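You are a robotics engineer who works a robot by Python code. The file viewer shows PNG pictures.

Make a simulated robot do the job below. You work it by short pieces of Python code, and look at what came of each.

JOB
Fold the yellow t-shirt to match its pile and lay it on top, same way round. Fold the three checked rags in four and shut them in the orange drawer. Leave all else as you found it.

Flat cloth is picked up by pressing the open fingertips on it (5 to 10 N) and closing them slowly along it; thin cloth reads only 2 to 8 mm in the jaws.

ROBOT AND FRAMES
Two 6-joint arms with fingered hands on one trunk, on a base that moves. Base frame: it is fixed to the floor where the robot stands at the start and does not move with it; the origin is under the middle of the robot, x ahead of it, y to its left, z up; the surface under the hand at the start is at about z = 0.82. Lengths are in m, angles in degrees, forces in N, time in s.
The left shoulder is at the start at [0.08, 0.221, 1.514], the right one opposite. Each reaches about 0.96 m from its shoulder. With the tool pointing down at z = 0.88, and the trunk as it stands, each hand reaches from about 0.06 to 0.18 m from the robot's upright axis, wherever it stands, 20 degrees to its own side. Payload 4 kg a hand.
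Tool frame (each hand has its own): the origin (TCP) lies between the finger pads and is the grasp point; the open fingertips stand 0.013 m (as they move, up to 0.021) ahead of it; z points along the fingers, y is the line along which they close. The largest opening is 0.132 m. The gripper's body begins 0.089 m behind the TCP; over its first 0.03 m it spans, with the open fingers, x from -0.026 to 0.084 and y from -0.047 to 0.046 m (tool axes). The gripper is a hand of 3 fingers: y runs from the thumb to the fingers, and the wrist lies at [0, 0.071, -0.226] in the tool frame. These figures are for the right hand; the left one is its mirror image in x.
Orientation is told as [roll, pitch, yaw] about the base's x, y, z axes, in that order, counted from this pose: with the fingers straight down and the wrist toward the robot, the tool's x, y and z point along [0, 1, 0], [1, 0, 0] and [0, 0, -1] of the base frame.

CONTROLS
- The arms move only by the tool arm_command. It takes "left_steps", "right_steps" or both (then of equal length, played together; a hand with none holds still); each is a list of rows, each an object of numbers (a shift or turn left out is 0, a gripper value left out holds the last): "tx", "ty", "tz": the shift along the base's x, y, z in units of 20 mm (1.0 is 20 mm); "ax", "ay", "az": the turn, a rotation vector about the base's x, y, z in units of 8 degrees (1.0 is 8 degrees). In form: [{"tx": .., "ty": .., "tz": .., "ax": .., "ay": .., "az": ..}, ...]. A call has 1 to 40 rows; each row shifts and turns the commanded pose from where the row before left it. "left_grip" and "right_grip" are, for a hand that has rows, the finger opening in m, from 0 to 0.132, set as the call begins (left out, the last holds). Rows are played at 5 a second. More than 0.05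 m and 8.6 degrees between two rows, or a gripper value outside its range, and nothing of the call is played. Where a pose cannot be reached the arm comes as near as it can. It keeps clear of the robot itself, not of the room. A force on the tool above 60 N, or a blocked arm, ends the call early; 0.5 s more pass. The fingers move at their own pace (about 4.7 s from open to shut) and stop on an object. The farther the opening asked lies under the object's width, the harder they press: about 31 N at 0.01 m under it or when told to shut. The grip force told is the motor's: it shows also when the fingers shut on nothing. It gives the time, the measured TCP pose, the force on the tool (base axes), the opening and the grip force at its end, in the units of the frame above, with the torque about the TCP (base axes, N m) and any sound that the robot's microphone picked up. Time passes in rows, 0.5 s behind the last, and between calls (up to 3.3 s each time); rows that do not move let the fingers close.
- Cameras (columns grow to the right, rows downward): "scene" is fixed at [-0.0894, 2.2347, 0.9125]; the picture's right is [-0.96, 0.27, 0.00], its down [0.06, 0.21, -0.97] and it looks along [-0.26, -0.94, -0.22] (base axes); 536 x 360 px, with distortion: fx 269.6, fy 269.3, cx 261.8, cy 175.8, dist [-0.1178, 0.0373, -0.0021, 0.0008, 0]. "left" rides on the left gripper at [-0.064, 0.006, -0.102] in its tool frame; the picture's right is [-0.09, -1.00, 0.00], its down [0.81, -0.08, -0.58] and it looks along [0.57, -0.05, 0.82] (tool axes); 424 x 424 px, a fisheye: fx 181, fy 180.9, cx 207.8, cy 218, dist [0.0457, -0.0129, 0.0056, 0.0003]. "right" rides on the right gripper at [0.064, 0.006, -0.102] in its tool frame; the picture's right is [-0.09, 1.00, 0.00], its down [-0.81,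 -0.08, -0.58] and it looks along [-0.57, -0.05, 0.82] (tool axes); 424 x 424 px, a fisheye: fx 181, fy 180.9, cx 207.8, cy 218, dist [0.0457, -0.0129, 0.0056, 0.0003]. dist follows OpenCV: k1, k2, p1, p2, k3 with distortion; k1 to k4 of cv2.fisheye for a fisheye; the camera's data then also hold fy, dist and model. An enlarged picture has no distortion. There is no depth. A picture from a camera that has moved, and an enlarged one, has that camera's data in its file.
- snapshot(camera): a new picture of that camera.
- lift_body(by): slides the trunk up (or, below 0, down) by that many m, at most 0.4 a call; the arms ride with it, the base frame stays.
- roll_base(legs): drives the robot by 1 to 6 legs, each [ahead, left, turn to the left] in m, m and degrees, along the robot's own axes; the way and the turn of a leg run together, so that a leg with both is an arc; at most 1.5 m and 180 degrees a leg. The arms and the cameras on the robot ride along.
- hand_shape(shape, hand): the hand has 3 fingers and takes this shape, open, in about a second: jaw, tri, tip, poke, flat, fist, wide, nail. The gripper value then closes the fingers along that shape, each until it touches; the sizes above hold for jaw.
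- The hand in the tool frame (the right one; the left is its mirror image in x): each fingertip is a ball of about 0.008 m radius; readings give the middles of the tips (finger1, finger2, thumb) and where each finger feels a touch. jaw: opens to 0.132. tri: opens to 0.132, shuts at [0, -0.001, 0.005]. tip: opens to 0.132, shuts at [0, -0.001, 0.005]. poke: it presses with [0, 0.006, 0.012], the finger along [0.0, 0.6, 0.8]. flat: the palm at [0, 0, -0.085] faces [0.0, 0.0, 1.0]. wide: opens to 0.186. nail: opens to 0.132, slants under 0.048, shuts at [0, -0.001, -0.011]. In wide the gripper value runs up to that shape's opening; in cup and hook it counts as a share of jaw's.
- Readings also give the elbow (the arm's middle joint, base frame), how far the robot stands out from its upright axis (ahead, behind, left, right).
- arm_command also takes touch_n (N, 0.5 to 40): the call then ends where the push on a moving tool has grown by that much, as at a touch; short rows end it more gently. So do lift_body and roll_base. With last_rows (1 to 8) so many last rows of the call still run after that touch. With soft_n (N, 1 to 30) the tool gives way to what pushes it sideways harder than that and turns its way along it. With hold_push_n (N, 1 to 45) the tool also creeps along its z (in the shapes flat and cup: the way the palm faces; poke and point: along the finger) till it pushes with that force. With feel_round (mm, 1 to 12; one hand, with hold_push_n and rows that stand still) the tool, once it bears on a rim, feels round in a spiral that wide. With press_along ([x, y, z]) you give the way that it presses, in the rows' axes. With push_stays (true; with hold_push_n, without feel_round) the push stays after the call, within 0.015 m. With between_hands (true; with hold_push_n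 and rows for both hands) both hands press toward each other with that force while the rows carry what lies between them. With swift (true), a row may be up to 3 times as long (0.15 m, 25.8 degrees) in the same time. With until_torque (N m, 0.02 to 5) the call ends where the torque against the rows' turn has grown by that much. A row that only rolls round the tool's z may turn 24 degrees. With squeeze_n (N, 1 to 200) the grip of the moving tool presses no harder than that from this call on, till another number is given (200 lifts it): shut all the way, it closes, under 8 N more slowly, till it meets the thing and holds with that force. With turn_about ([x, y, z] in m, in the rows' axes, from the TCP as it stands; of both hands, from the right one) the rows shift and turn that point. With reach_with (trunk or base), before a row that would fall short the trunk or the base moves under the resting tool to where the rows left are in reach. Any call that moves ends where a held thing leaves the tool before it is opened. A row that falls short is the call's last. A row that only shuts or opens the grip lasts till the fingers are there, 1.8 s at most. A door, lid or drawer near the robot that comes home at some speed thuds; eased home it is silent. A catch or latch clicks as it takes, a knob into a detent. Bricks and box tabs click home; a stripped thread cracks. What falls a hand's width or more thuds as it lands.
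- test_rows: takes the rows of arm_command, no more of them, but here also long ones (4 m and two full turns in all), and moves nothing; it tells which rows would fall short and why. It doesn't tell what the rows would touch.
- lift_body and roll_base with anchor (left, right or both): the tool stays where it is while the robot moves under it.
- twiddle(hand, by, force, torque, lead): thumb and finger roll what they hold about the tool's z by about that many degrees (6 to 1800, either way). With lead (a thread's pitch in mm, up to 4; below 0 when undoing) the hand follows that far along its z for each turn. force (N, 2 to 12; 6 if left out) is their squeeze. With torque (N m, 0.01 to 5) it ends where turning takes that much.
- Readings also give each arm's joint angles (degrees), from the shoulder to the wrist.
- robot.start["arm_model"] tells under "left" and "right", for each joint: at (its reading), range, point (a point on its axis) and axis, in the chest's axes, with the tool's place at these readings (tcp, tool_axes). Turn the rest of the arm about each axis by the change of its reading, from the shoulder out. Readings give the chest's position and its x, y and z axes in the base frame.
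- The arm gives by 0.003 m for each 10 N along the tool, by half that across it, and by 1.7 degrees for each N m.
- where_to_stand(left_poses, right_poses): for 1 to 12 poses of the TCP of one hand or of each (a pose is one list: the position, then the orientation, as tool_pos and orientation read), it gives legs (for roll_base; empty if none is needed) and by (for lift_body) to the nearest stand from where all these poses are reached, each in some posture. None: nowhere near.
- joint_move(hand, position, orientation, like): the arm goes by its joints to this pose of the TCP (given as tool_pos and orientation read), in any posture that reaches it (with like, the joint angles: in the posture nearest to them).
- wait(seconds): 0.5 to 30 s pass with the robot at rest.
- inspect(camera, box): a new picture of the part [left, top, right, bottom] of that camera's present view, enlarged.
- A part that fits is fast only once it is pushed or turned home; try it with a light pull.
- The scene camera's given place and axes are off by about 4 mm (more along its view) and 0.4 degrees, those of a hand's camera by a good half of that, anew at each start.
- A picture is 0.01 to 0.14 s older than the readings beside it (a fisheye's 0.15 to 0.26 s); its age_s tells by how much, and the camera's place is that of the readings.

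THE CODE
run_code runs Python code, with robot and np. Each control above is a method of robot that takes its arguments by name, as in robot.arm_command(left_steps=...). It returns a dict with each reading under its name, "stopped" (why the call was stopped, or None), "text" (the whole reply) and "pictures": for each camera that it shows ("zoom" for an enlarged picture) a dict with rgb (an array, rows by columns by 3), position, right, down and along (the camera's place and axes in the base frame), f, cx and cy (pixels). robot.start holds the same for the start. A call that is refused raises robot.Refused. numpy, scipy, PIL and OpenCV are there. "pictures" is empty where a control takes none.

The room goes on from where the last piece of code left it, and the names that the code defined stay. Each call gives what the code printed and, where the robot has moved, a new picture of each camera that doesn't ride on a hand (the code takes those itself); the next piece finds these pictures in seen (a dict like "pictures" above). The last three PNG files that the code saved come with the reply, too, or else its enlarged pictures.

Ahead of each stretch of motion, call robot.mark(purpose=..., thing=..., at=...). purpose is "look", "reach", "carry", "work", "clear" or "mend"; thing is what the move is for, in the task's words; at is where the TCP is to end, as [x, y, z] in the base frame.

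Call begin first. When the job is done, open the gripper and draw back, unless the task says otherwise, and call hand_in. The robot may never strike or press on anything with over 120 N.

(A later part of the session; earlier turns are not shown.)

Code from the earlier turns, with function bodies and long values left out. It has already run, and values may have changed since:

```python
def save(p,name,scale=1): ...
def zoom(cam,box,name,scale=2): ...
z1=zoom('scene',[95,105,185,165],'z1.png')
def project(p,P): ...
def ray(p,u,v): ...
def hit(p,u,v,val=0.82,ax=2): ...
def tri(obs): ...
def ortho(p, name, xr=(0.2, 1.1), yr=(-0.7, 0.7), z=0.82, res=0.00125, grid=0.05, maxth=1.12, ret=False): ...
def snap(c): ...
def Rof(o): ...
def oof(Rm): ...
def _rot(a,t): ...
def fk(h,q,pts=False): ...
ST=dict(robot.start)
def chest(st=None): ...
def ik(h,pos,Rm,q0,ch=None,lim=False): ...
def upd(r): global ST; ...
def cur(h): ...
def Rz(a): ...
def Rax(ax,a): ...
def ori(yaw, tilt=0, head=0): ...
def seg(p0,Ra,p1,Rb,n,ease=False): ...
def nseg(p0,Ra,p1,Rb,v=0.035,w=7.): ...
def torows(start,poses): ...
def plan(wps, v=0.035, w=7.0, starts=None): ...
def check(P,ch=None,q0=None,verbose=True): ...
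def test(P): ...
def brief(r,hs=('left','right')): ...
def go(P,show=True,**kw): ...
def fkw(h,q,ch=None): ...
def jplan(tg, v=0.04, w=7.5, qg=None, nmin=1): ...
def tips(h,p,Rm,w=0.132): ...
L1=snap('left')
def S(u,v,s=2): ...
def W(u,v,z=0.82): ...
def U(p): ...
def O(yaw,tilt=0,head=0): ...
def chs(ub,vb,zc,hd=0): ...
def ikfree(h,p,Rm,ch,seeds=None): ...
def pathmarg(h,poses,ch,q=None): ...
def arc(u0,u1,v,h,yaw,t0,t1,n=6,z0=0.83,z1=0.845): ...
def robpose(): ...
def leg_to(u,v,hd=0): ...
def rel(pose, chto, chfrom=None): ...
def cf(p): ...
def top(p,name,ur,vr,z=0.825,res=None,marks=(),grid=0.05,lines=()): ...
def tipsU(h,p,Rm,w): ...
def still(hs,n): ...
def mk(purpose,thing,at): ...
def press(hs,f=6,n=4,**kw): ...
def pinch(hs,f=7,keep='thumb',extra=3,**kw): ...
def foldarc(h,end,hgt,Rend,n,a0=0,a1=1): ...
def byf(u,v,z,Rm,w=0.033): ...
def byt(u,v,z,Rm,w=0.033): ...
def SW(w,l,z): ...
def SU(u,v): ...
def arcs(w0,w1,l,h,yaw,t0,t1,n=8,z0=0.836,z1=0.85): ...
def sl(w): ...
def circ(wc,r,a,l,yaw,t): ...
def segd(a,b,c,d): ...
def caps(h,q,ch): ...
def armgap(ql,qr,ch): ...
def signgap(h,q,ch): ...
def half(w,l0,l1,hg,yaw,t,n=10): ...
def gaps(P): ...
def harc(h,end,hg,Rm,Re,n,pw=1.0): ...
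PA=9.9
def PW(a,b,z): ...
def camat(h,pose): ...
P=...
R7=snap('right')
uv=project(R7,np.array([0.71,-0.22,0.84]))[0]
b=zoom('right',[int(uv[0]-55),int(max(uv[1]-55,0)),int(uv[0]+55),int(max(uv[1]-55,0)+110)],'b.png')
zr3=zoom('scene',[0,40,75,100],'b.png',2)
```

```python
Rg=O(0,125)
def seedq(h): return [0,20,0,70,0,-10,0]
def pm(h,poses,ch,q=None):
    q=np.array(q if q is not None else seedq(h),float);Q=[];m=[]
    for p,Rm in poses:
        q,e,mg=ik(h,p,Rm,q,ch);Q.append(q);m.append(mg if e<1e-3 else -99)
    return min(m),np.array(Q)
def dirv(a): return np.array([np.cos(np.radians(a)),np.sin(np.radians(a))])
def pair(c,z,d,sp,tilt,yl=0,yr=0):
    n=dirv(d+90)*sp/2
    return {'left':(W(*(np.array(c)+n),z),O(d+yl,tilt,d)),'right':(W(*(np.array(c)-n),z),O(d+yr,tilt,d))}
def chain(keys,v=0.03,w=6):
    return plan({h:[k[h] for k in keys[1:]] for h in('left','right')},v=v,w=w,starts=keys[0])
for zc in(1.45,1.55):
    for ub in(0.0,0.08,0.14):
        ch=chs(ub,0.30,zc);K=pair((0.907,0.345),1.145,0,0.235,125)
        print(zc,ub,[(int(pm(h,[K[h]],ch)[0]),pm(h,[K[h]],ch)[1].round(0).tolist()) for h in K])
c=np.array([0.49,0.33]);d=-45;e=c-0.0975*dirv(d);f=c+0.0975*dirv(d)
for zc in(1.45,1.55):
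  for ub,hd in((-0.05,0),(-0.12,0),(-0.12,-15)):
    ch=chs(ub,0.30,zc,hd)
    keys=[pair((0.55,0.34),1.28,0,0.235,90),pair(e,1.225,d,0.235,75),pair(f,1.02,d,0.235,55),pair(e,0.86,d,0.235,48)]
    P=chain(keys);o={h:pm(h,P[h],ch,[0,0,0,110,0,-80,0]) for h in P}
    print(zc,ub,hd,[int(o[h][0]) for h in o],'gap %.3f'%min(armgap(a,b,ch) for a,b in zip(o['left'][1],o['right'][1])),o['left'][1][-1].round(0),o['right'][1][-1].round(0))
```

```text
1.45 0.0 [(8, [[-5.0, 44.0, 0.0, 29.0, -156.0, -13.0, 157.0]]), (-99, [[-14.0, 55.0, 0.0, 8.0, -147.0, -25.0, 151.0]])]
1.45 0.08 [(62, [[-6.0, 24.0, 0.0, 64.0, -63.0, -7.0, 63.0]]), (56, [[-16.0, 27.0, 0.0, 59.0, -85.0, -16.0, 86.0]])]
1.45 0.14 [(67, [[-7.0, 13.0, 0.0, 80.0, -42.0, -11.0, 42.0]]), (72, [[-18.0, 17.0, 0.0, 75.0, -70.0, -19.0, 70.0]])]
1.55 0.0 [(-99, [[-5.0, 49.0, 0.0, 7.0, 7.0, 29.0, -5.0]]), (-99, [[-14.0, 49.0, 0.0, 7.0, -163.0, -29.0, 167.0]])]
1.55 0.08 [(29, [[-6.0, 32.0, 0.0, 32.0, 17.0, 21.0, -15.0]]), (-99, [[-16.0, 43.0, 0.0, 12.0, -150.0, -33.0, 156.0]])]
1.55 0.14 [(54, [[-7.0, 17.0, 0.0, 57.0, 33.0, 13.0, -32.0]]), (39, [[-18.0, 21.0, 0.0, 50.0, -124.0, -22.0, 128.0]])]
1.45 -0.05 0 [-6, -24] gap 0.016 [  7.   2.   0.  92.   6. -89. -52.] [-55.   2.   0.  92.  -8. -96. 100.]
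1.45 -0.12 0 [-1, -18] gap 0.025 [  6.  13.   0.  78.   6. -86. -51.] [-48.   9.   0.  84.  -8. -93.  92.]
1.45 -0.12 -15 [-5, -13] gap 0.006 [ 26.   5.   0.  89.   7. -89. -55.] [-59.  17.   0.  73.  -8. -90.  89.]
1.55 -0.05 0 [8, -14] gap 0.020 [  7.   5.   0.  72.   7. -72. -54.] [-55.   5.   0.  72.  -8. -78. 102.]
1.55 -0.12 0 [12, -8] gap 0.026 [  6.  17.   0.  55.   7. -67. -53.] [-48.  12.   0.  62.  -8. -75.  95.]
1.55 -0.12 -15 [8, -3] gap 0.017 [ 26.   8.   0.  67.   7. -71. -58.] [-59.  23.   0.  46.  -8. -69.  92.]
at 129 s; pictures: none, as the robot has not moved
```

```python
for zc,ub in((1.40,0.10),(1.42,0.14),(1.36,0.02)):
    ch=chs(ub,0.33,zc);K=pair((0.907,0.345),1.145,0,0.235,122)
    print(zc,ub,[(int(pm(h,[K[h]],ch)[0]),pm(h,[K[h]],ch)[1].round(0).tolist()) for h in K])
for d in(-45,-35):
 e=c-0.0975*dirv(d);f=c+0.0975*dirv(d)
 for zc in(1.42,1.50):
  for ub,vb,hd in((-0.12,0.33,0),(-0.16,0.33,-10),(-0.12,0.40,-20)):
    ch=chs(ub,vb,zc,hd)
    keys=[pair(e,1.225,d,0.235,105),pair(f,1.02,d,0.235,70),pair(e,0.86,d,0.235,50)]
    P=chain(keys);o={h:pm(h,P[h],ch,[0,0,0,110,0,-80,0]) for h in P}
    print(d,zc,ub,vb,hd,[int(o[h][0]) for h in o],'gap %.3f'%min(armgap(a,b,ch) for a,b in zip(o['left'][1],o['right'][1])),o['left'][1][0].round(0),o['right'][1][0].round(0))
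```

```text
1.4 0.1 [(66, [[-10.0, 20.0, 0.0, 80.0, -28.0, -21.0, 28.0]]), (68, [[-14.0, 21.0, 0.0, 79.0, -38.0, -22.0, 37.0]])]
1.42 0.14 [(60, [[-11.0, 13.0, 0.0, 86.0, -31.0, -21.0, 31.0]]), (62, [[-15.0, 14.0, 0.0, 85.0, -41.0, -23.0, 40.0]])]
1.36 0.02 [(62, [[-9.0, 34.0, 0.0, 64.0, -27.0, -19.0, 27.0]]), (60, [[-12.0, 35.0, 0.0, 62.0, -37.0, -20.0, 37.0]])]
-45 1.42 -0.12 0.33 0 [25, 0] gap 0.030 [ 12.  10.   0. 116.  48. -84. -43.] [ -58.   13.    0.  111.  -72. -116.   63.]
-45 1.42 -0.16 0.33 -10 [25, 6] gap 0.025 [ 24.  11.   0. 115.  49. -85. -45.] [ -60.   21.    0.  100.  -67. -109.   64.]
-45 1.42 -0.12 0.4 -20 [18, 9] gap 0.039 [ 30.  -0.   0. 129.  46. -84. -40.] [ -65.   14.    0.  110.  -66. -106.   59.]
-45 1.5 -0.12 0.33 0 [39, 3] gap 0.014 [ 12.   5.   0. 108.  50. -75. -53.] [ -58.    9.    0.  103.  -67. -111.   76.]
-45 1.5 -0.16 0.33 -10 [38, 11] gap 0.006 [ 24.   6.   0. 106.  51. -77. -55.] [ -60.   17.    0.   92.  -64. -104.   75.]
-45 1.5 -0.12 0.4 -20 [27, 15] gap 0.022 [ 30.  -6.   0. 120.  48. -74. -51.] [ -65.   10.    0.  102.  -63. -100.   70.]
-35 1.42 -0.12 0.33 0 [21, 7] gap 0.055 [  9.   2.   0. 126.  39. -78. -34.] [ -56.    6.    0.  122.  -67. -108.   56.]
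-35 1.42 -0.16 0.33 -10 [22, 14] gap 0.054 [ 22.   3.   0. 124.  41. -80. -36.] [ -58.   13.    0.  111.  -62. -101.   56.]
-35 1.42 -0.12 0.4 -20 [9, 18] gap 0.055 [ 26.  -9.   0. 137.  36. -77. -31.] [-61.   7.   0. 120. -59. -97.  51.]
-35 1.5 -0.12 0.33 0 [30, 13] gap 0.050 [  9.  -3.   0. 117.  42. -68. -44.] [ -56.    0.    0.  113.  -64. -102.   69.]
-35 1.5 -0.16 0.33 -10 [31, 20] gap 0.043 [ 22.  -2.   0. 116.  43. -69. -46.] [-58.   9.   0. 103. -61. -94.  67.]
-35 1.5 -0.12 0.4 -20 [19, 25] gap 0.055 [ 26. -14.   0. 128.  39. -65. -41.] [-61.   2.   0. 111. -58. -90.  63.]
at 129 s; pictures: none, as the robot has not moved
```

```python
chB=chs(0.10,0.31,1.42);K=pair((0.81,0.345),1.135,0,0.235,122)
tg={h:rel(K[h],chB) for h in K}
qg={h:pm(h,[K[h]],chB)[1][0] for h in K};print(qg)
P=jplan(tg,v=0.045,w=8,qg=qg);check(P);gaps(P)
t=robot.test_rows(**{h+'_steps':torows(cur(h),P[h]) for h in P})['text'];print(t[:300])
for h in P: print(np.array([U(p) for p,_ in P[h]])[::3])
```

```text
{'left': array([ -9.421,   3.982,   0.   ,  96.512, -26.98 , -20.898,  26.872]), 'right': array([-19.232,   6.799,   0.   ,  93.17 , -47.238, -26.384,  46.845])}
left n 24 min margin 39 at 0 end q [ -9.   4.   0.  96. -27. -21.  27.] elbow end [0.216 0.456 1.19 ] elbow zmin 1.18
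right n 24 min margin 22 at 0 end q [-19.   7.   0.  93. -47. -26.  47.] elbow end [0.156 0.057 1.193] elbow zmin 1.19
arm gap min 0.055 at 23, sign gap min 0.223
every row is in reach
left fingertips at the last pose, as now bent (base frame): [[0.744, 0.289, 1.313], [0.748, 0.312, 1.314], [0.79, 0.292, 1.239]]
right fingertips at the last pose, as now bent (base frame): [[0.696, 0.083, 1.327], [0.692, 0.059, 1.327], [0.755, 0.059, 1.227]]
[[0.437 0.234 1.036]
 [0.492 0.279 1.034]
 [0.542 0.325 1.051]
 [0.585 0.367 1.083]
 [0.62  0.401 1.125]
 [0.647 0.423 1.172]
 [0.667 0.435 1.217]
 [0.683 0.437 1.255]]
[[ 0.527 -0.065  1.074]
 [ 0.559 -0.077  1.062]
 [ 0.591 -0.084  1.065]
 [ 0.624 -0.081  1.085]
 [ 0.656 -0.062  1.119]
 [ 0.683 -0.02   1.163]
 [ 0.702  0.045  1.21 ]
 [ 0.704  0.133  1.252]]
at 129 s; pictures: scene
```

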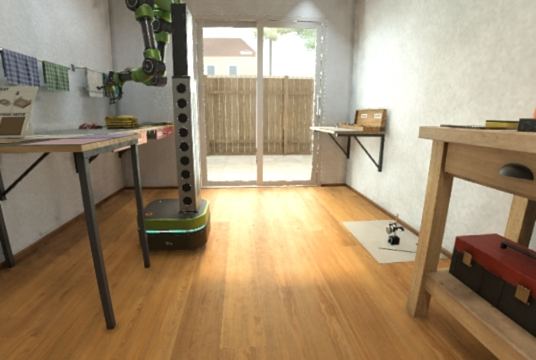

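```python
mk('reach','blue checked rag',W(0.907,0.46,1.145))
r=go(P,left_grip=0.055,right_grip=0.055)
La=snap('left');Ra=snap('right')
r=upd(robot.lift_body(by=1.42-ST['chest position'][2]))
r=upd(robot.roll_base(legs=[leg_to(0.10,0.31)]));brief(r);print(ST['robot x, y, heading'],U(cur('left')[0]),U(cur('right')[0]))
Lb=snap('left');Rb=snap('right');save(Lb,'l.png',2);save(Rb,'r.png',2);c_=zoom('scene',[0,40,90,110],'c.png')
```

```text
t 134.7 stopped: None
  left [0.7634, 0.2968, 1.2745] [-180.0, -58.4, 169.3] F [0.2, 0.0, 1.5] w 0.0551 g 0.1 q [-9.8, 3.3, 0.0, 97.9, -27.0, -21.7, 26.8]
  right [0.7204, 0.0651, 1.2753] [-179.8, -57.9, 168.8] F [2.2, -2.0, 0.9] w 0.0547 g 0.0 q [-19.2, 6.1, 0.0, 94.4, -47.5, -26.7, 47.0]
t 139.1 stopped: None
  left [0.879, 0.2996, 1.1342] [-180.0, -58.4, 168.8] F [0.6, -1.0, 1.9] w 0.0551 g 0.1 q [-9.8, 3.3, 0.0, 97.8, -27.0, -21.7, 26.7]
  right [0.8337, 0.0688, 1.1343] [-179.7, -58.0, 168.3] F [2.2, -2.6, 1.0] w 0.0547 g 0.1 q [-19.3, 6.1, 0.0, 94.2, -47.9, -26.7, 47.3]
[0.1569, 0.2849, -10.9] [0.806 0.46  1.134] [0.806 0.225 1.134]
at 139 s; pictures: scene, l.png, r.png, c.png
```

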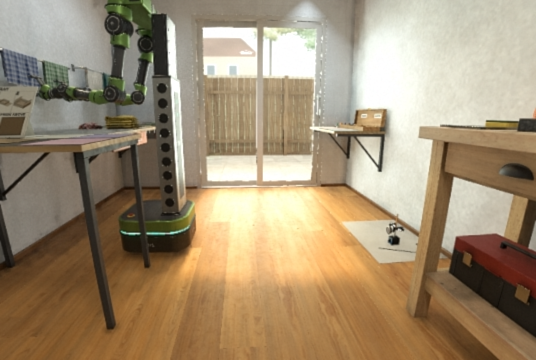

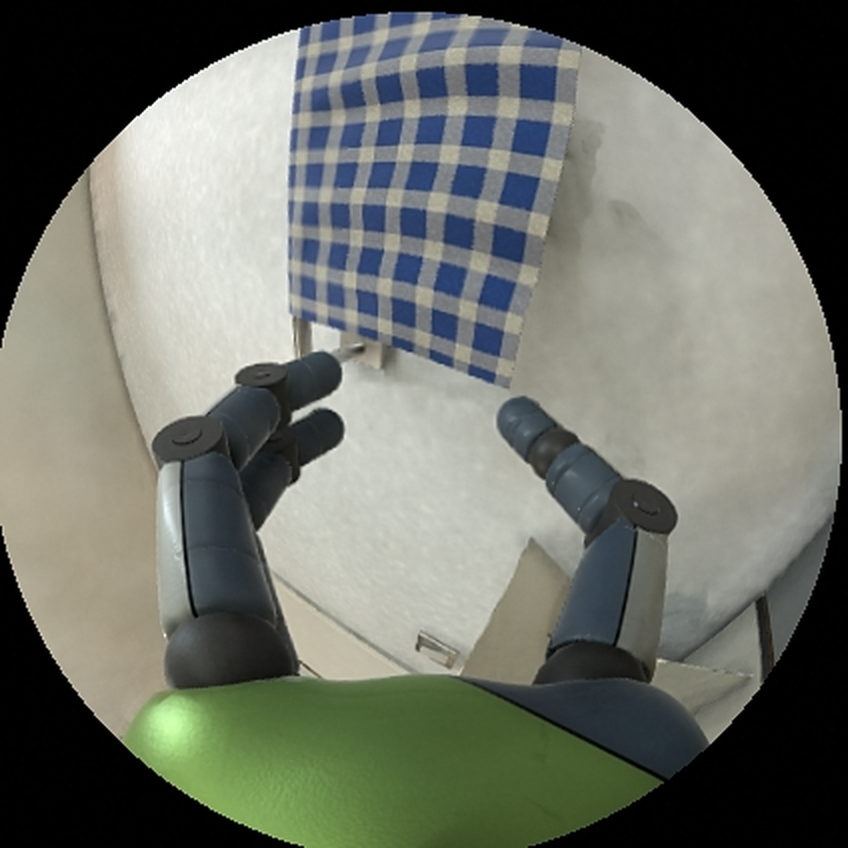

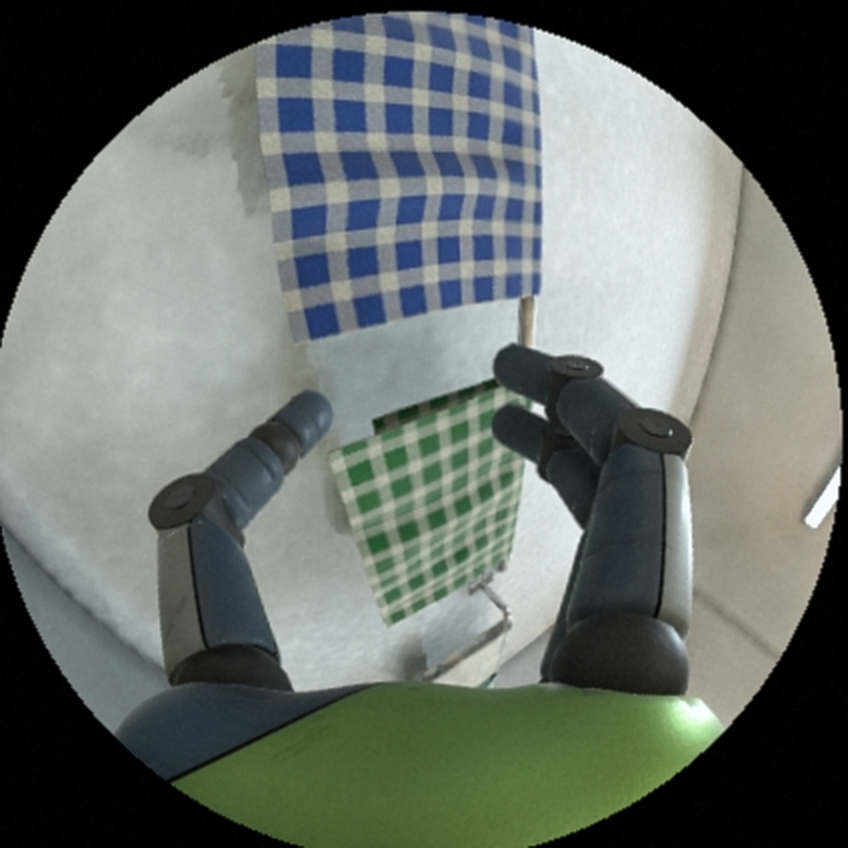

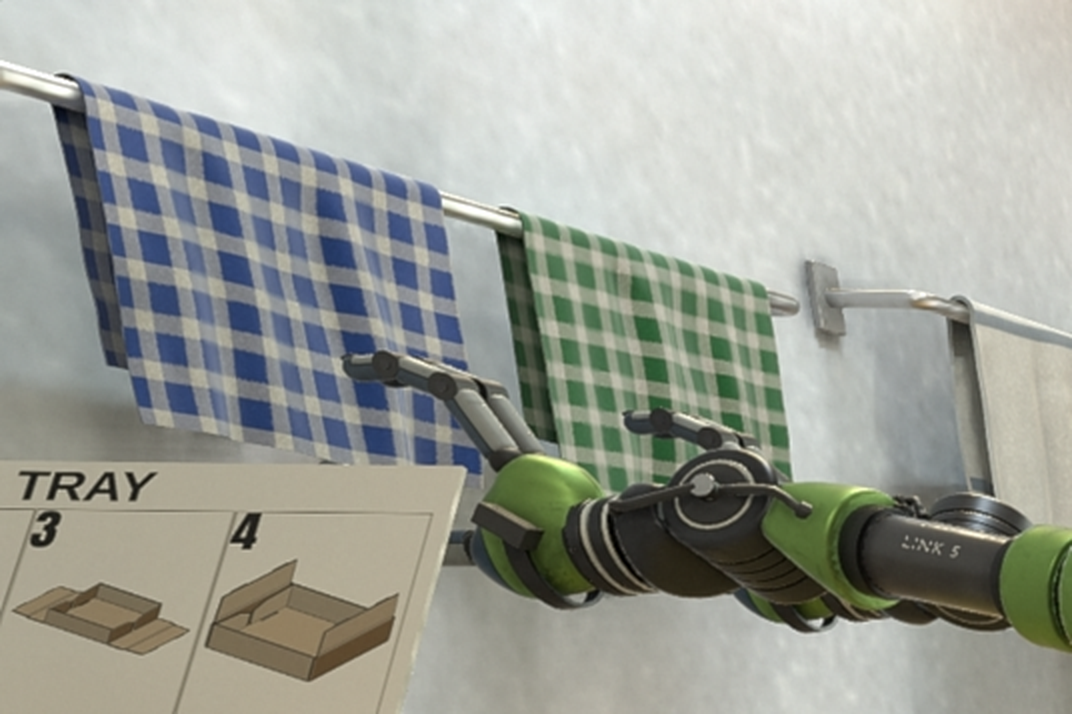

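```python
def T(obs):
    X,e=tri([(p,*S(u,v)) for p,u,v in obs]);return U(X),np.round(e,4)
print('blue L',T([(Lb,510,388),(zr3,170,492)]))
print('blue R',T([(Rb,294,343),(zr3,566,567)]),T([(Rb,294,343),(zr3,566,567),(L1,612,72)]))
print('green L',T([(Rb,329,453),(zr3,665,579)]))
print('green R',T([(Rb,388,627),(zr3,934,617)]))
print('blue top L',T([(Lb,290,315),(zr3,97,91)]),'top R',T([(Rb,540,293),(zr3,515,218)]))
print('green back L',T([(Rb,373,421),(zr3,618,508)]))
save(La,'l.png',2);save(Ra,'r.png',2)
```

```text
blue L (array([0.903, 0.483, 1.128]), array([0.001, 0.001]))
blue R (array([0.894, 0.231, 1.118]), array([0.001, 0.001])) (array([0.904, 0.223, 1.123]), array([0.006, 0.005, 0.007]))
green L (array([0.882, 0.168, 1.118]), array([0.001, 0.001]))
green R (array([ 0.949, -0.199,  1.133]), array([0.002, 0.002]))
blue top L (array([0.904, 0.48 , 1.32 ]), array([0.006, 0.006])) top R (array([0.904, 0.215, 1.32 ]), array([0.006, 0.006]))
green back L (array([0.912, 0.156, 1.161]), array([0.002, 0.002]))
at 139 s; pictures: l.png, r.png
```

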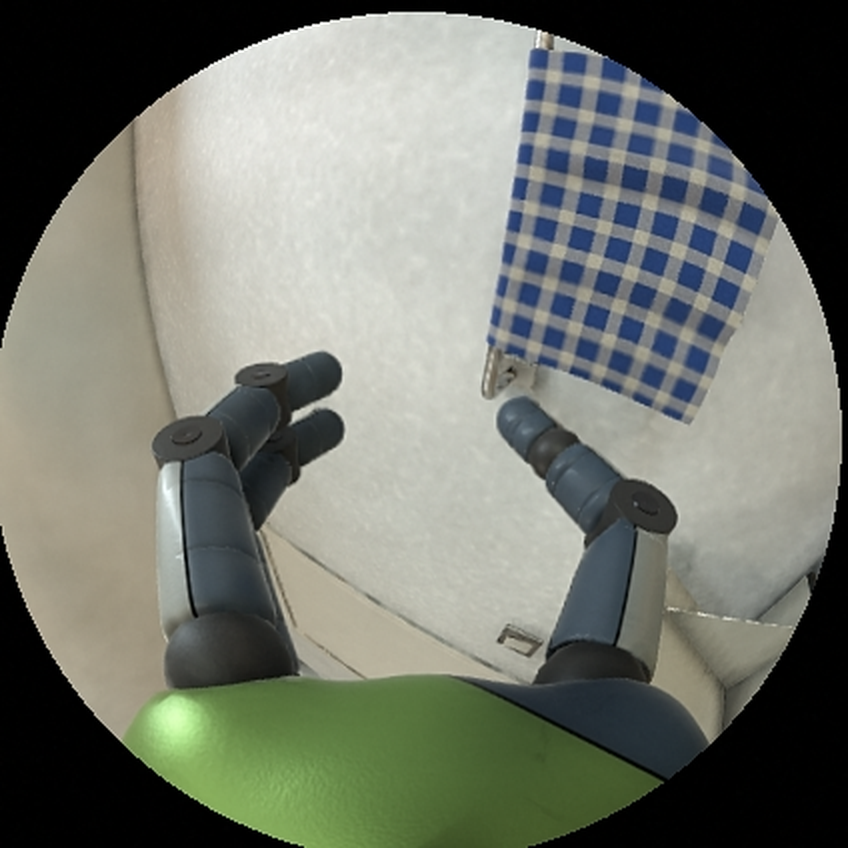

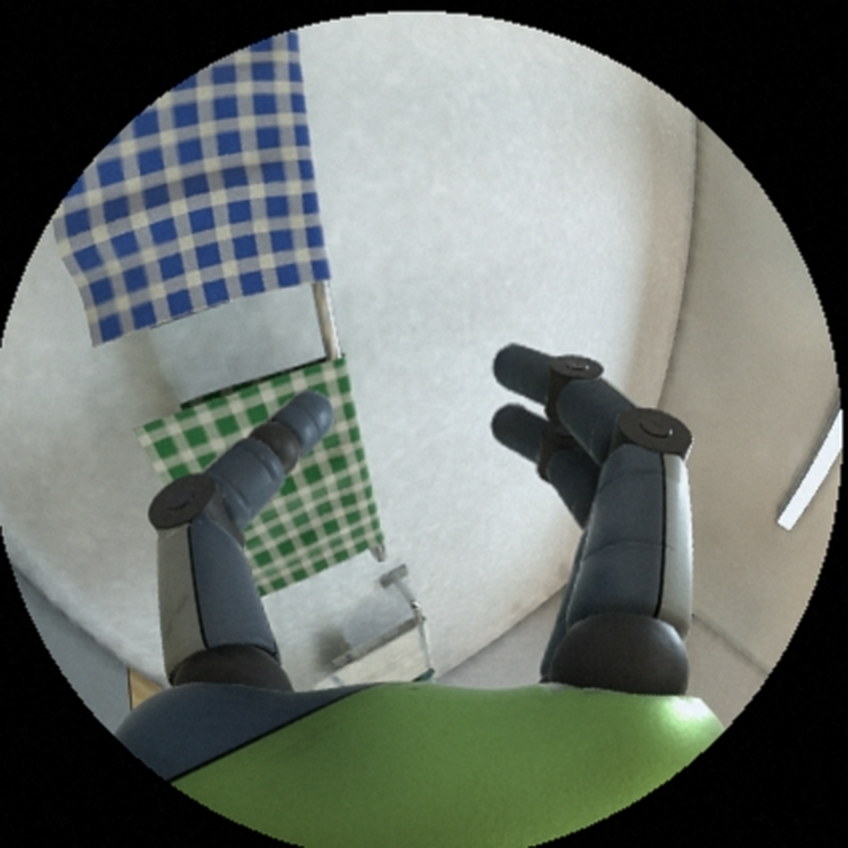

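```python
print('blue L',T([(Lb,510,388),(La,691,424)]),T([(Lb,510,388),(La,691,424),(zr3,170,492)]))
print('blue R',T([(Rb,294,343),(Ra,93,346)]),T([(Rb,294,343),(Ra,93,346),(zr3,566,567)]))
print('green L',T([(Rb,329,453),(Ra,134,430)]),T([(Rb,329,453),(Ra,134,430),(zr3,665,579)]))
print('green R',hit(cf(Rb),*S(388,627),0.905,0))
print('blue top R',T([(Rb,540,293),(Ra,330,279)]),'top L',T([(Lb,290,315),(La,488,342)]))
print('green back L',T([(Rb,373,421),(Ra,180,406)]))
```

```text
blue L (array([0.911, 0.487, 1.13 ]), array([0.001, 0.001])) (array([0.904, 0.483, 1.129]), array([0.002, 0.003, 0.001]))
blue R (array([0.916, 0.224, 1.121]), array([0., 0.])) (array([0.902, 0.226, 1.121]), array([0.004, 0.004, 0.004]))
green L (array([0.912, 0.146, 1.124]), array([0., 0.])) (array([0.9  , 0.15 , 1.124]), array([0.004, 0.004, 0.005]))
green R [ 0.905 -0.106  1.125]
blue top R (array([0.917, 0.214, 1.327]), array([0.001, 0.001])) top L (array([0.918, 0.485, 1.328]), array([0.002, 0.002]))
green back L (array([0.933, 0.142, 1.167]), array([0.001, 0.001]))
at 139 s; pictures: none, as the robot has not moved
```

```python
Rg=O(0,122)
P=plan({'left':[(W(0.86,0.468,1.139),Rg),(W(0.910,0.468,1.140),Rg),(W(0.911,0.468,1.146),Rg)],'right':[(W(0.86,0.241,1.130),Rg),(W(0.913,0.241,1.131),Rg),(W(0.914,0.241,1.137),Rg)]},v=0.015)
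check(P);gaps(P)
r=go(P)
a=zoom('left',[120,110,310,300],'a.png');b=zoom('right',[110,110,300,300],'b.png')
```

```text
left n 9 min margin 52 at 0 end q [ -7.  20.   0.  77. -25. -17.  25.] elbow end [0.431 0.436 1.082] elbow zmin 1.05
right n 9 min margin 56 at 0 end q [-17.  24.   0.  69. -55. -20.  56.] elbow end [0.376 0.072 1.094] elbow zmin 1.06
arm gap min 0.047 at 8, sign gap min 0.121
t 141.6 stopped: None
  left [0.9834, 0.2872, 1.1454] [-179.8, -57.9, 168.7] F [0.5, -0.6, 1.6] w 0.0551 g 0.1 q [-6.9, 19.4, 0.0, 78.2, -24.3, -16.8, 24.4]
  right [0.9438, 0.0637, 1.1367] [-179.7, -57.9, 168.7] F [2.1, -2.4, 1.1] w 0.0547 g 0.1 q [-16.9, 23.4, 0.0, 70.8, -54.6, -20.5, 54.9]
at 142 s; pictures: scene, a.png, b.png
```

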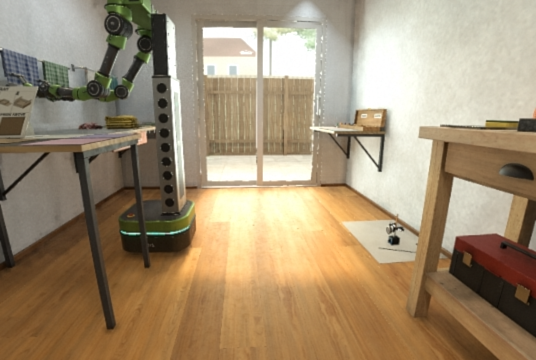

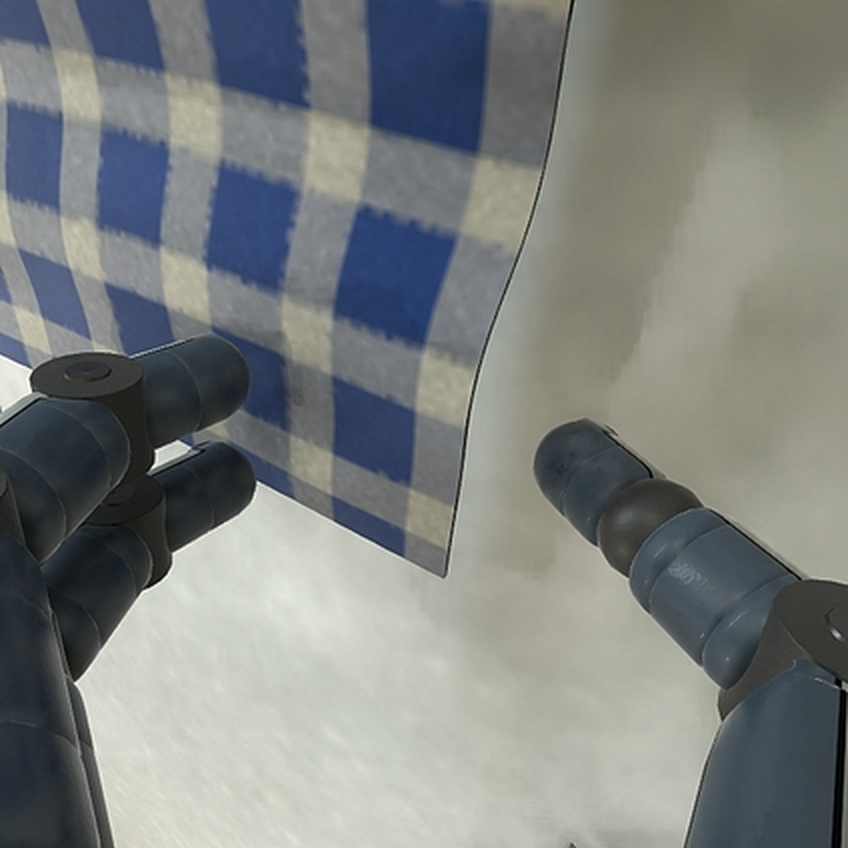

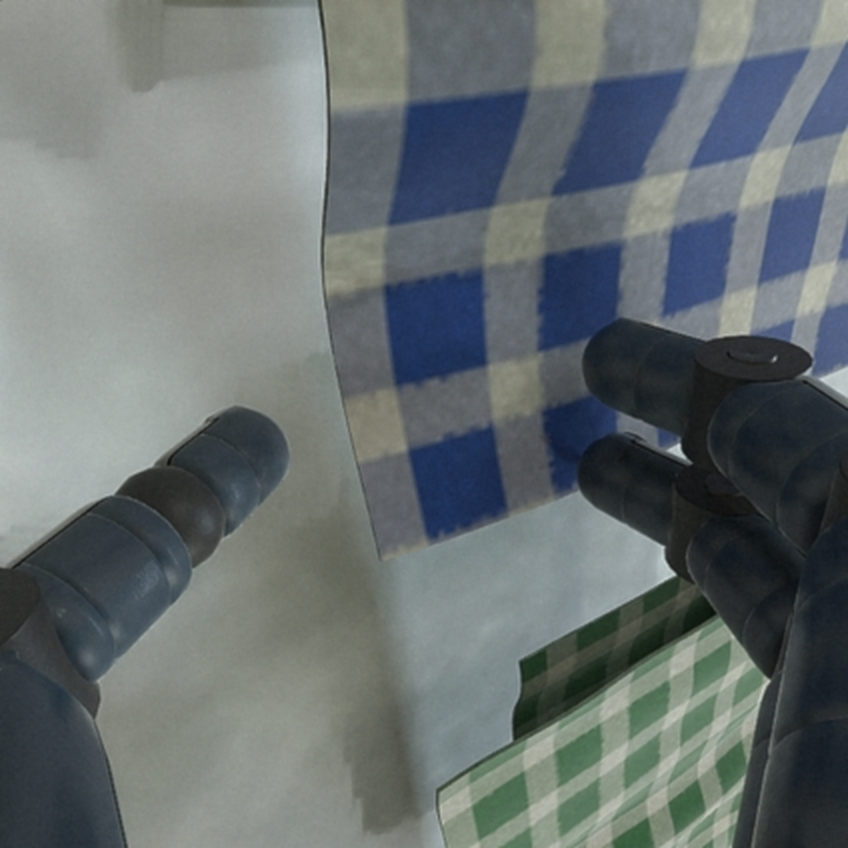

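```python
XL=T([(a,445,577),(Lb,510,388),(La,691,424)]);XR=T([(b,381,561),(Rb,294,343),(Ra,93,346)]);print(XL,XR)
for h,X in(('left',XL[0]),('right',XR[0])):
    p,Rm=cur(h);print(h,Rm.T@(W(*X)-p))
```

```text
(array([0.911, 0.487, 1.129]), array([0.001, 0.   , 0.001])) (array([0.913, 0.224, 1.121]), array([0.001, 0.001, 0.001]))
left [ 0.019 -0.013 -0.009]
right [-0.017 -0.013 -0.009]
at 142 s; pictures: none, as the robot has not moved
```

```python
mk('work','blue checked rag (take off rail)',W(0.72,0.468,1.23))
r=upd(robot.arm_command(**still(['left','right'],11),left_grip=0.0,right_grip=0.0));brief(r)
a=zoom('left',[140,130,290,280],'a.png');b=zoom('right',[130,130,280,280],'b.png')
K1=pair((0.86,0.3545),1.15,0,0.226,120);K2=pair((0.72,0.3545),1.23,0,0.226,112)
P=plan({h:[K1[h],K2[h]] for h in K1},v=0.02);check(P);gaps(P)
r=go(P)
c_=zoom('scene',[0,40,110,125],'c.png')
```

```text
t 146.8 stopped: None
  left [0.9833, 0.287, 1.1454] [-179.8, -57.9, 168.7] F [0.0, -1.3, 2.2] w 0.0 g 31.1 q [-7.0, 19.4, 0.0, 78.3, -24.3, -16.8, 24.4]
  right [0.9436, 0.0645, 1.1364] [-179.6, -57.9, 168.7] F [2.3, -1.7, 0.5] w 0.0 g 31.4 q [-16.9, 23.3, 0.0, 70.8, -54.7, -20.6, 55.1]
  | left_mean force: [0.31, -0.69, 1.78]
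  | right_mean force: [2.15, -2.18, 0.58]
left n 12 min margin 17 at 11 end q [-11.  -4.   0. 129. -14. -54.  12.] elbow end [0.286 0.483 1.044] elbow zmin 1.04
right n 12 min margin 22 at 11 end q [-27.   1.   0. 124. -30. -59.  25.] elbow end [0.231 0.065 1.046] elbow zmin 1.05
arm gap min 0.046 at 11, sign gap min 0.121
t 151.5 stopped: None
  left [0.7958, 0.3227, 1.2302] [179.9, -68.0, 169.4] F [-0.1, -1.7, 1.5] w 0.0 g 31.2 q [-11.9, -4.2, 0.0, 129.8, -14.5, -54.8, 12.3]
  right [0.7527, 0.0999, 1.2299] [178.9, -67.9, 170.3] F [2.2, -0.8, 1.0] w 0.0 g 30.9 q [-26.3, 0.0, 0.0, 125.1, -29.1, -58.3, 25.1]
at 152 s; pictures: scene, a.png, b.png, c.png
```

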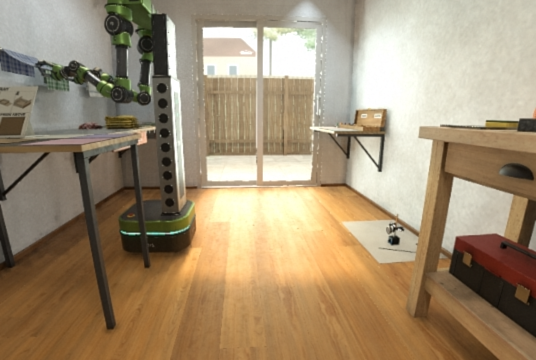

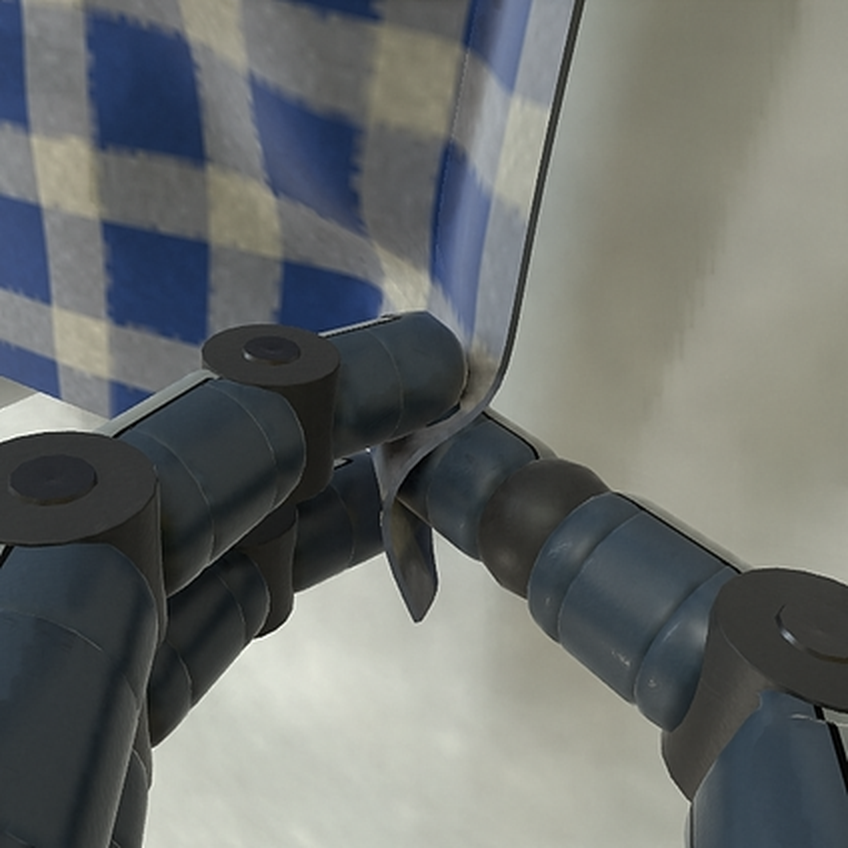

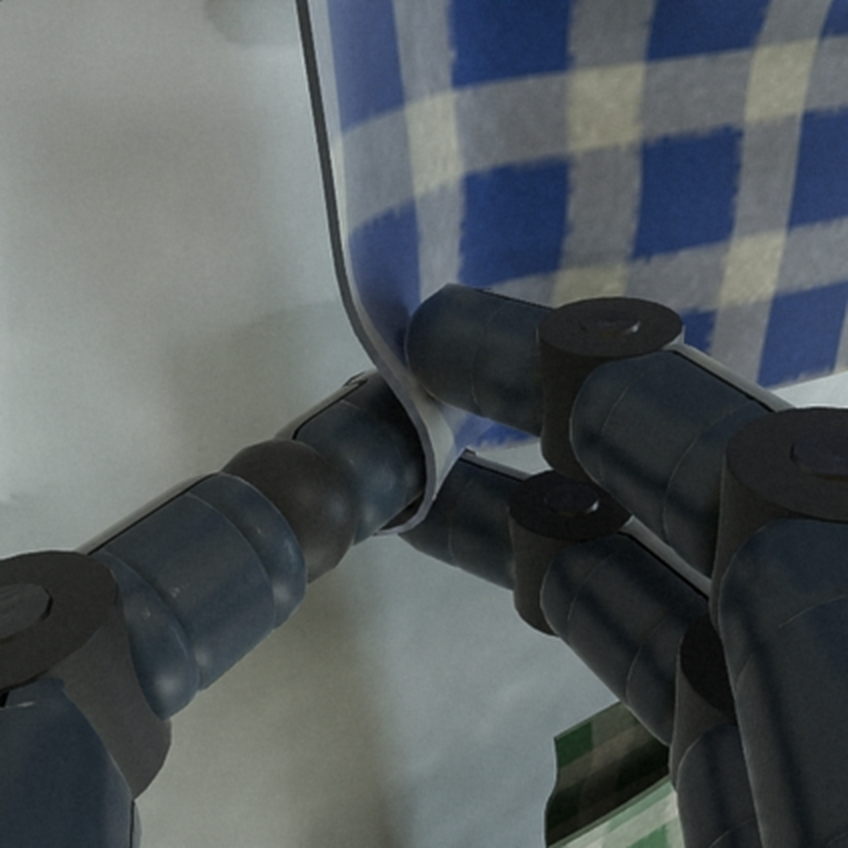

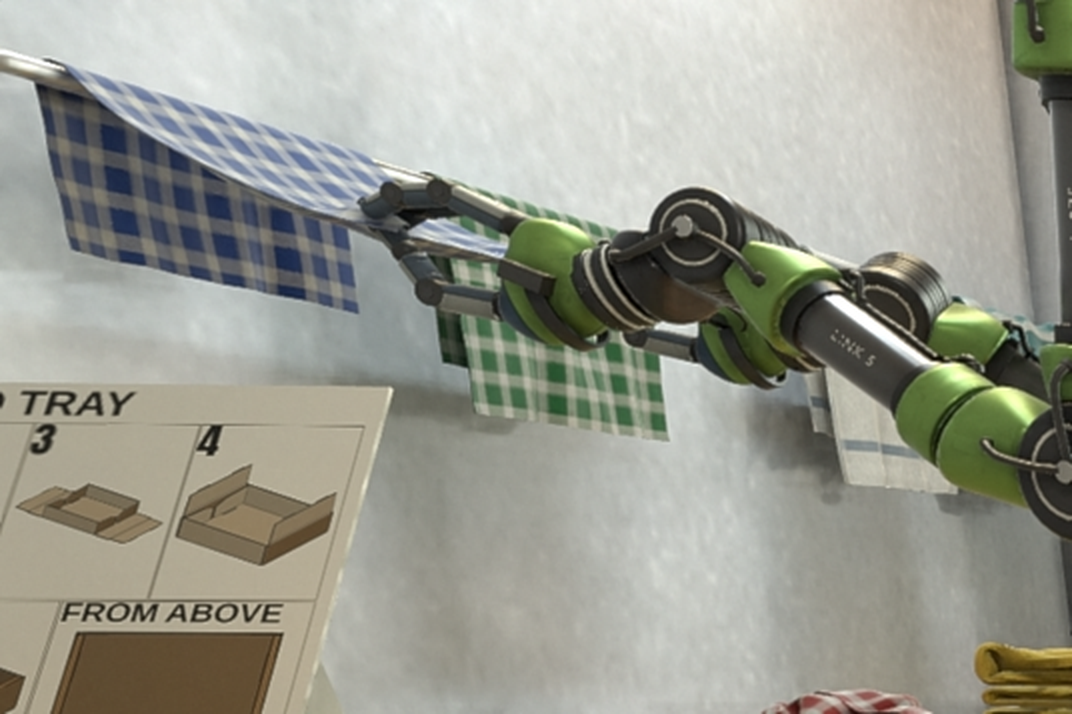

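```python
mk('carry','blue checked rag',W(0.43,0.39,1.21))
r=upd(robot.roll_base(legs=[leg_to(-0.14,0.37,-15)]));brief(r);print(ST['robot x, y, heading'],ST['chest position'])
c=np.array([0.50,0.33]);d=-40;e=c-0.096*dirv(d)
K=pair(e-0.018*dirv(d),1.215,d,0.228,105)
P=plan({h:[K[h]] for h in K},v=0.015,w=4);check(P);gaps(P);test(P)
c_=zoom('scene',[30,50,150,145],'c.png');save(snap('left'),'l.png',2)
```

```text
t 154.7 stopped: None
  left [0.5584, 0.2594, 1.2302] [180.0, -67.9, 154.1] F [-1.1, -1.6, 2.1] w 0.0 g 31.2 q [-12.0, -4.2, 0.0, 129.8, -14.6, -54.7, 12.4]
  right [0.4579, 0.0559, 1.2302] [178.9, -67.9, 155.1] F [2.1, -1.6, 1.4] w 0.0 g 31.6 q [-26.3, 0.0, 0.0, 125.2, -29.0, -58.3, 25.1]
[-0.0708, 0.3917, -26.4] [-0.0665, 0.3927, 1.4204]
left n 14 min margin 13 at 5 end q [ 30.  -1.   0. 129.  48. -81. -40.] elbow end [0.128 0.557 1.045] elbow zmin 1.04
right n 14 min margin 12 at 13 end q [ -65.   14.    0.  109.  -68. -103.   59.] elbow end [0.004 0.24  1.067] elbow zmin 1.05
arm gap min 0.034 at 13, sign gap min 0.187
every row is in reach
left fingertips at the last pose, as now bent (base frame): [[0.563, 0.378, 1.216], [0.582, 0.394, 1.22], [0.572, 0.386, 1.21]]
right fingertips at the last pose, as now bent (base frame): [[0.405, 0.251, 1.222], [0.386, 0.236, 1.216], [0.397, 0.242, 1.21]]
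at 156 s; pictures: scene, c.png, l.png
```

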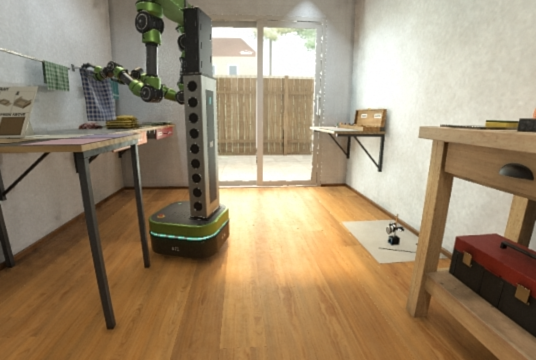

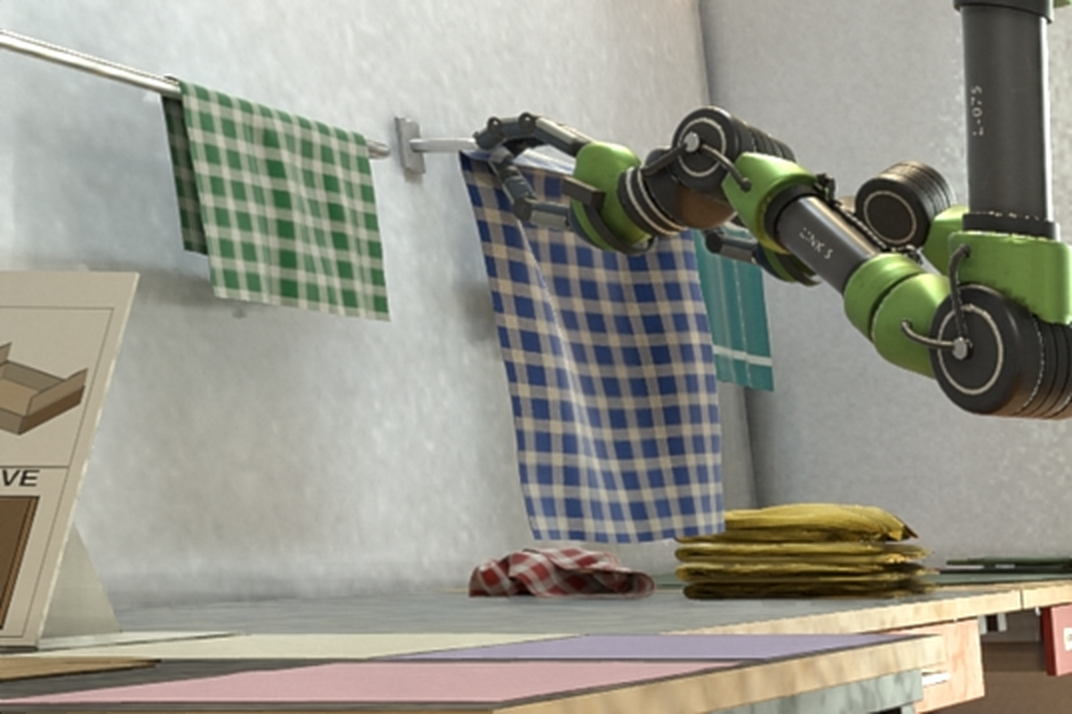

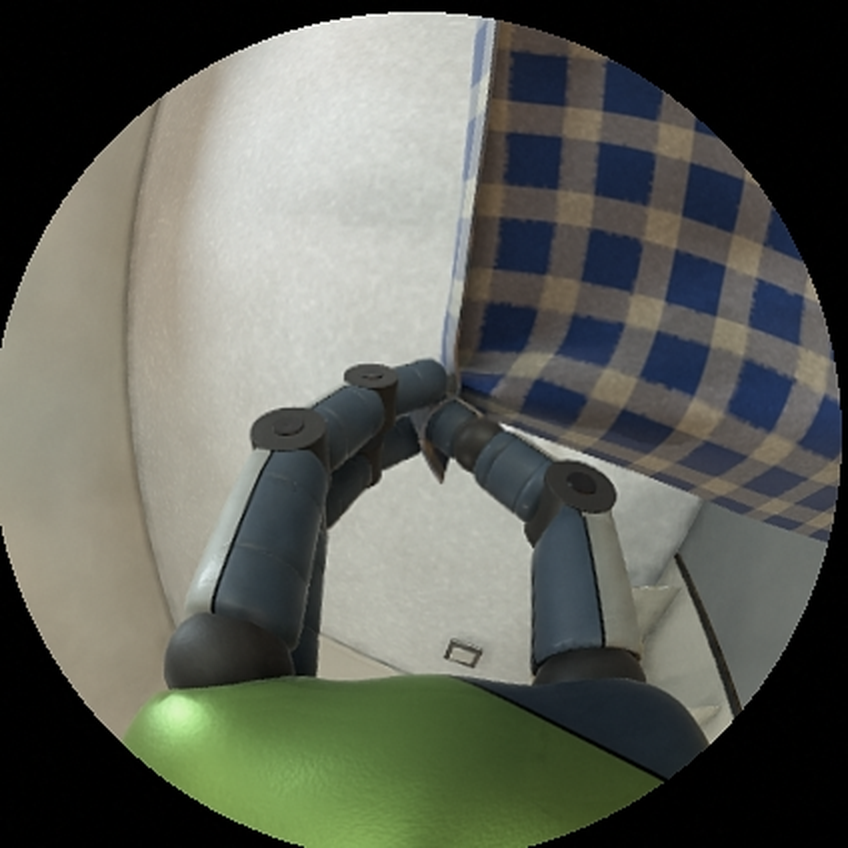

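```python
print(hit(c_,*S(533,540),0.262,1),hit(c_,*S(725,532),0.035,1))
K=pair(e-0.02*dirv(d),1.205,d,0.229,102)
P=plan({h:[K[h]] for h in K},v=0.014,w=3.5);check(P)
for h in P: P[h]+= [P[h][-1]]*2
r=go(P)
c_=zoom('scene',[50,55,170,150],'c.png');Lh=snap('left');Rh=snap('right');save(Lh,'l.png',2);save(Rh,'r.png',2)
```

```text
[0.567 0.262 0.886] [0.464 0.035 0.891]
left n 15 min margin 13 at 5 end q [ 30.  -1.   0. 129.  46. -83. -40.] elbow end [0.129 0.557 1.045] elbow zmin 1.04
right n 15 min margin 10 at 14 end q [ -65.   14.    0.  110.  -66. -105.   59.] elbow end [0.004 0.241 1.067] elbow zmin 1.05
t 163.2 stopped: None
  left [0.5686, 0.3919, 1.2051] [-178.7, -77.8, 127.8] F [-1.6, -1.3, 1.4] w 0.0 g 30.6 q [29.7, -1.7, 0.0, 130.2, 46.3, -83.5, -39.6]
  right [0.3915, 0.2496, 1.2049] [-179.9, -78.0, 128.9] F [2.4, -1.1, 0.4] w 0.0 g 31.1 q [-65.3, 14.2, 0.0, 110.1, -66.2, -105.1, 58.9]
  | left_mean force: [-1.39, -1.22, 1.4]
  | right_mean force: [2.42, -1.31, 0.36]
at 164 s; pictures: scene, c.png, l.png, r.png
```

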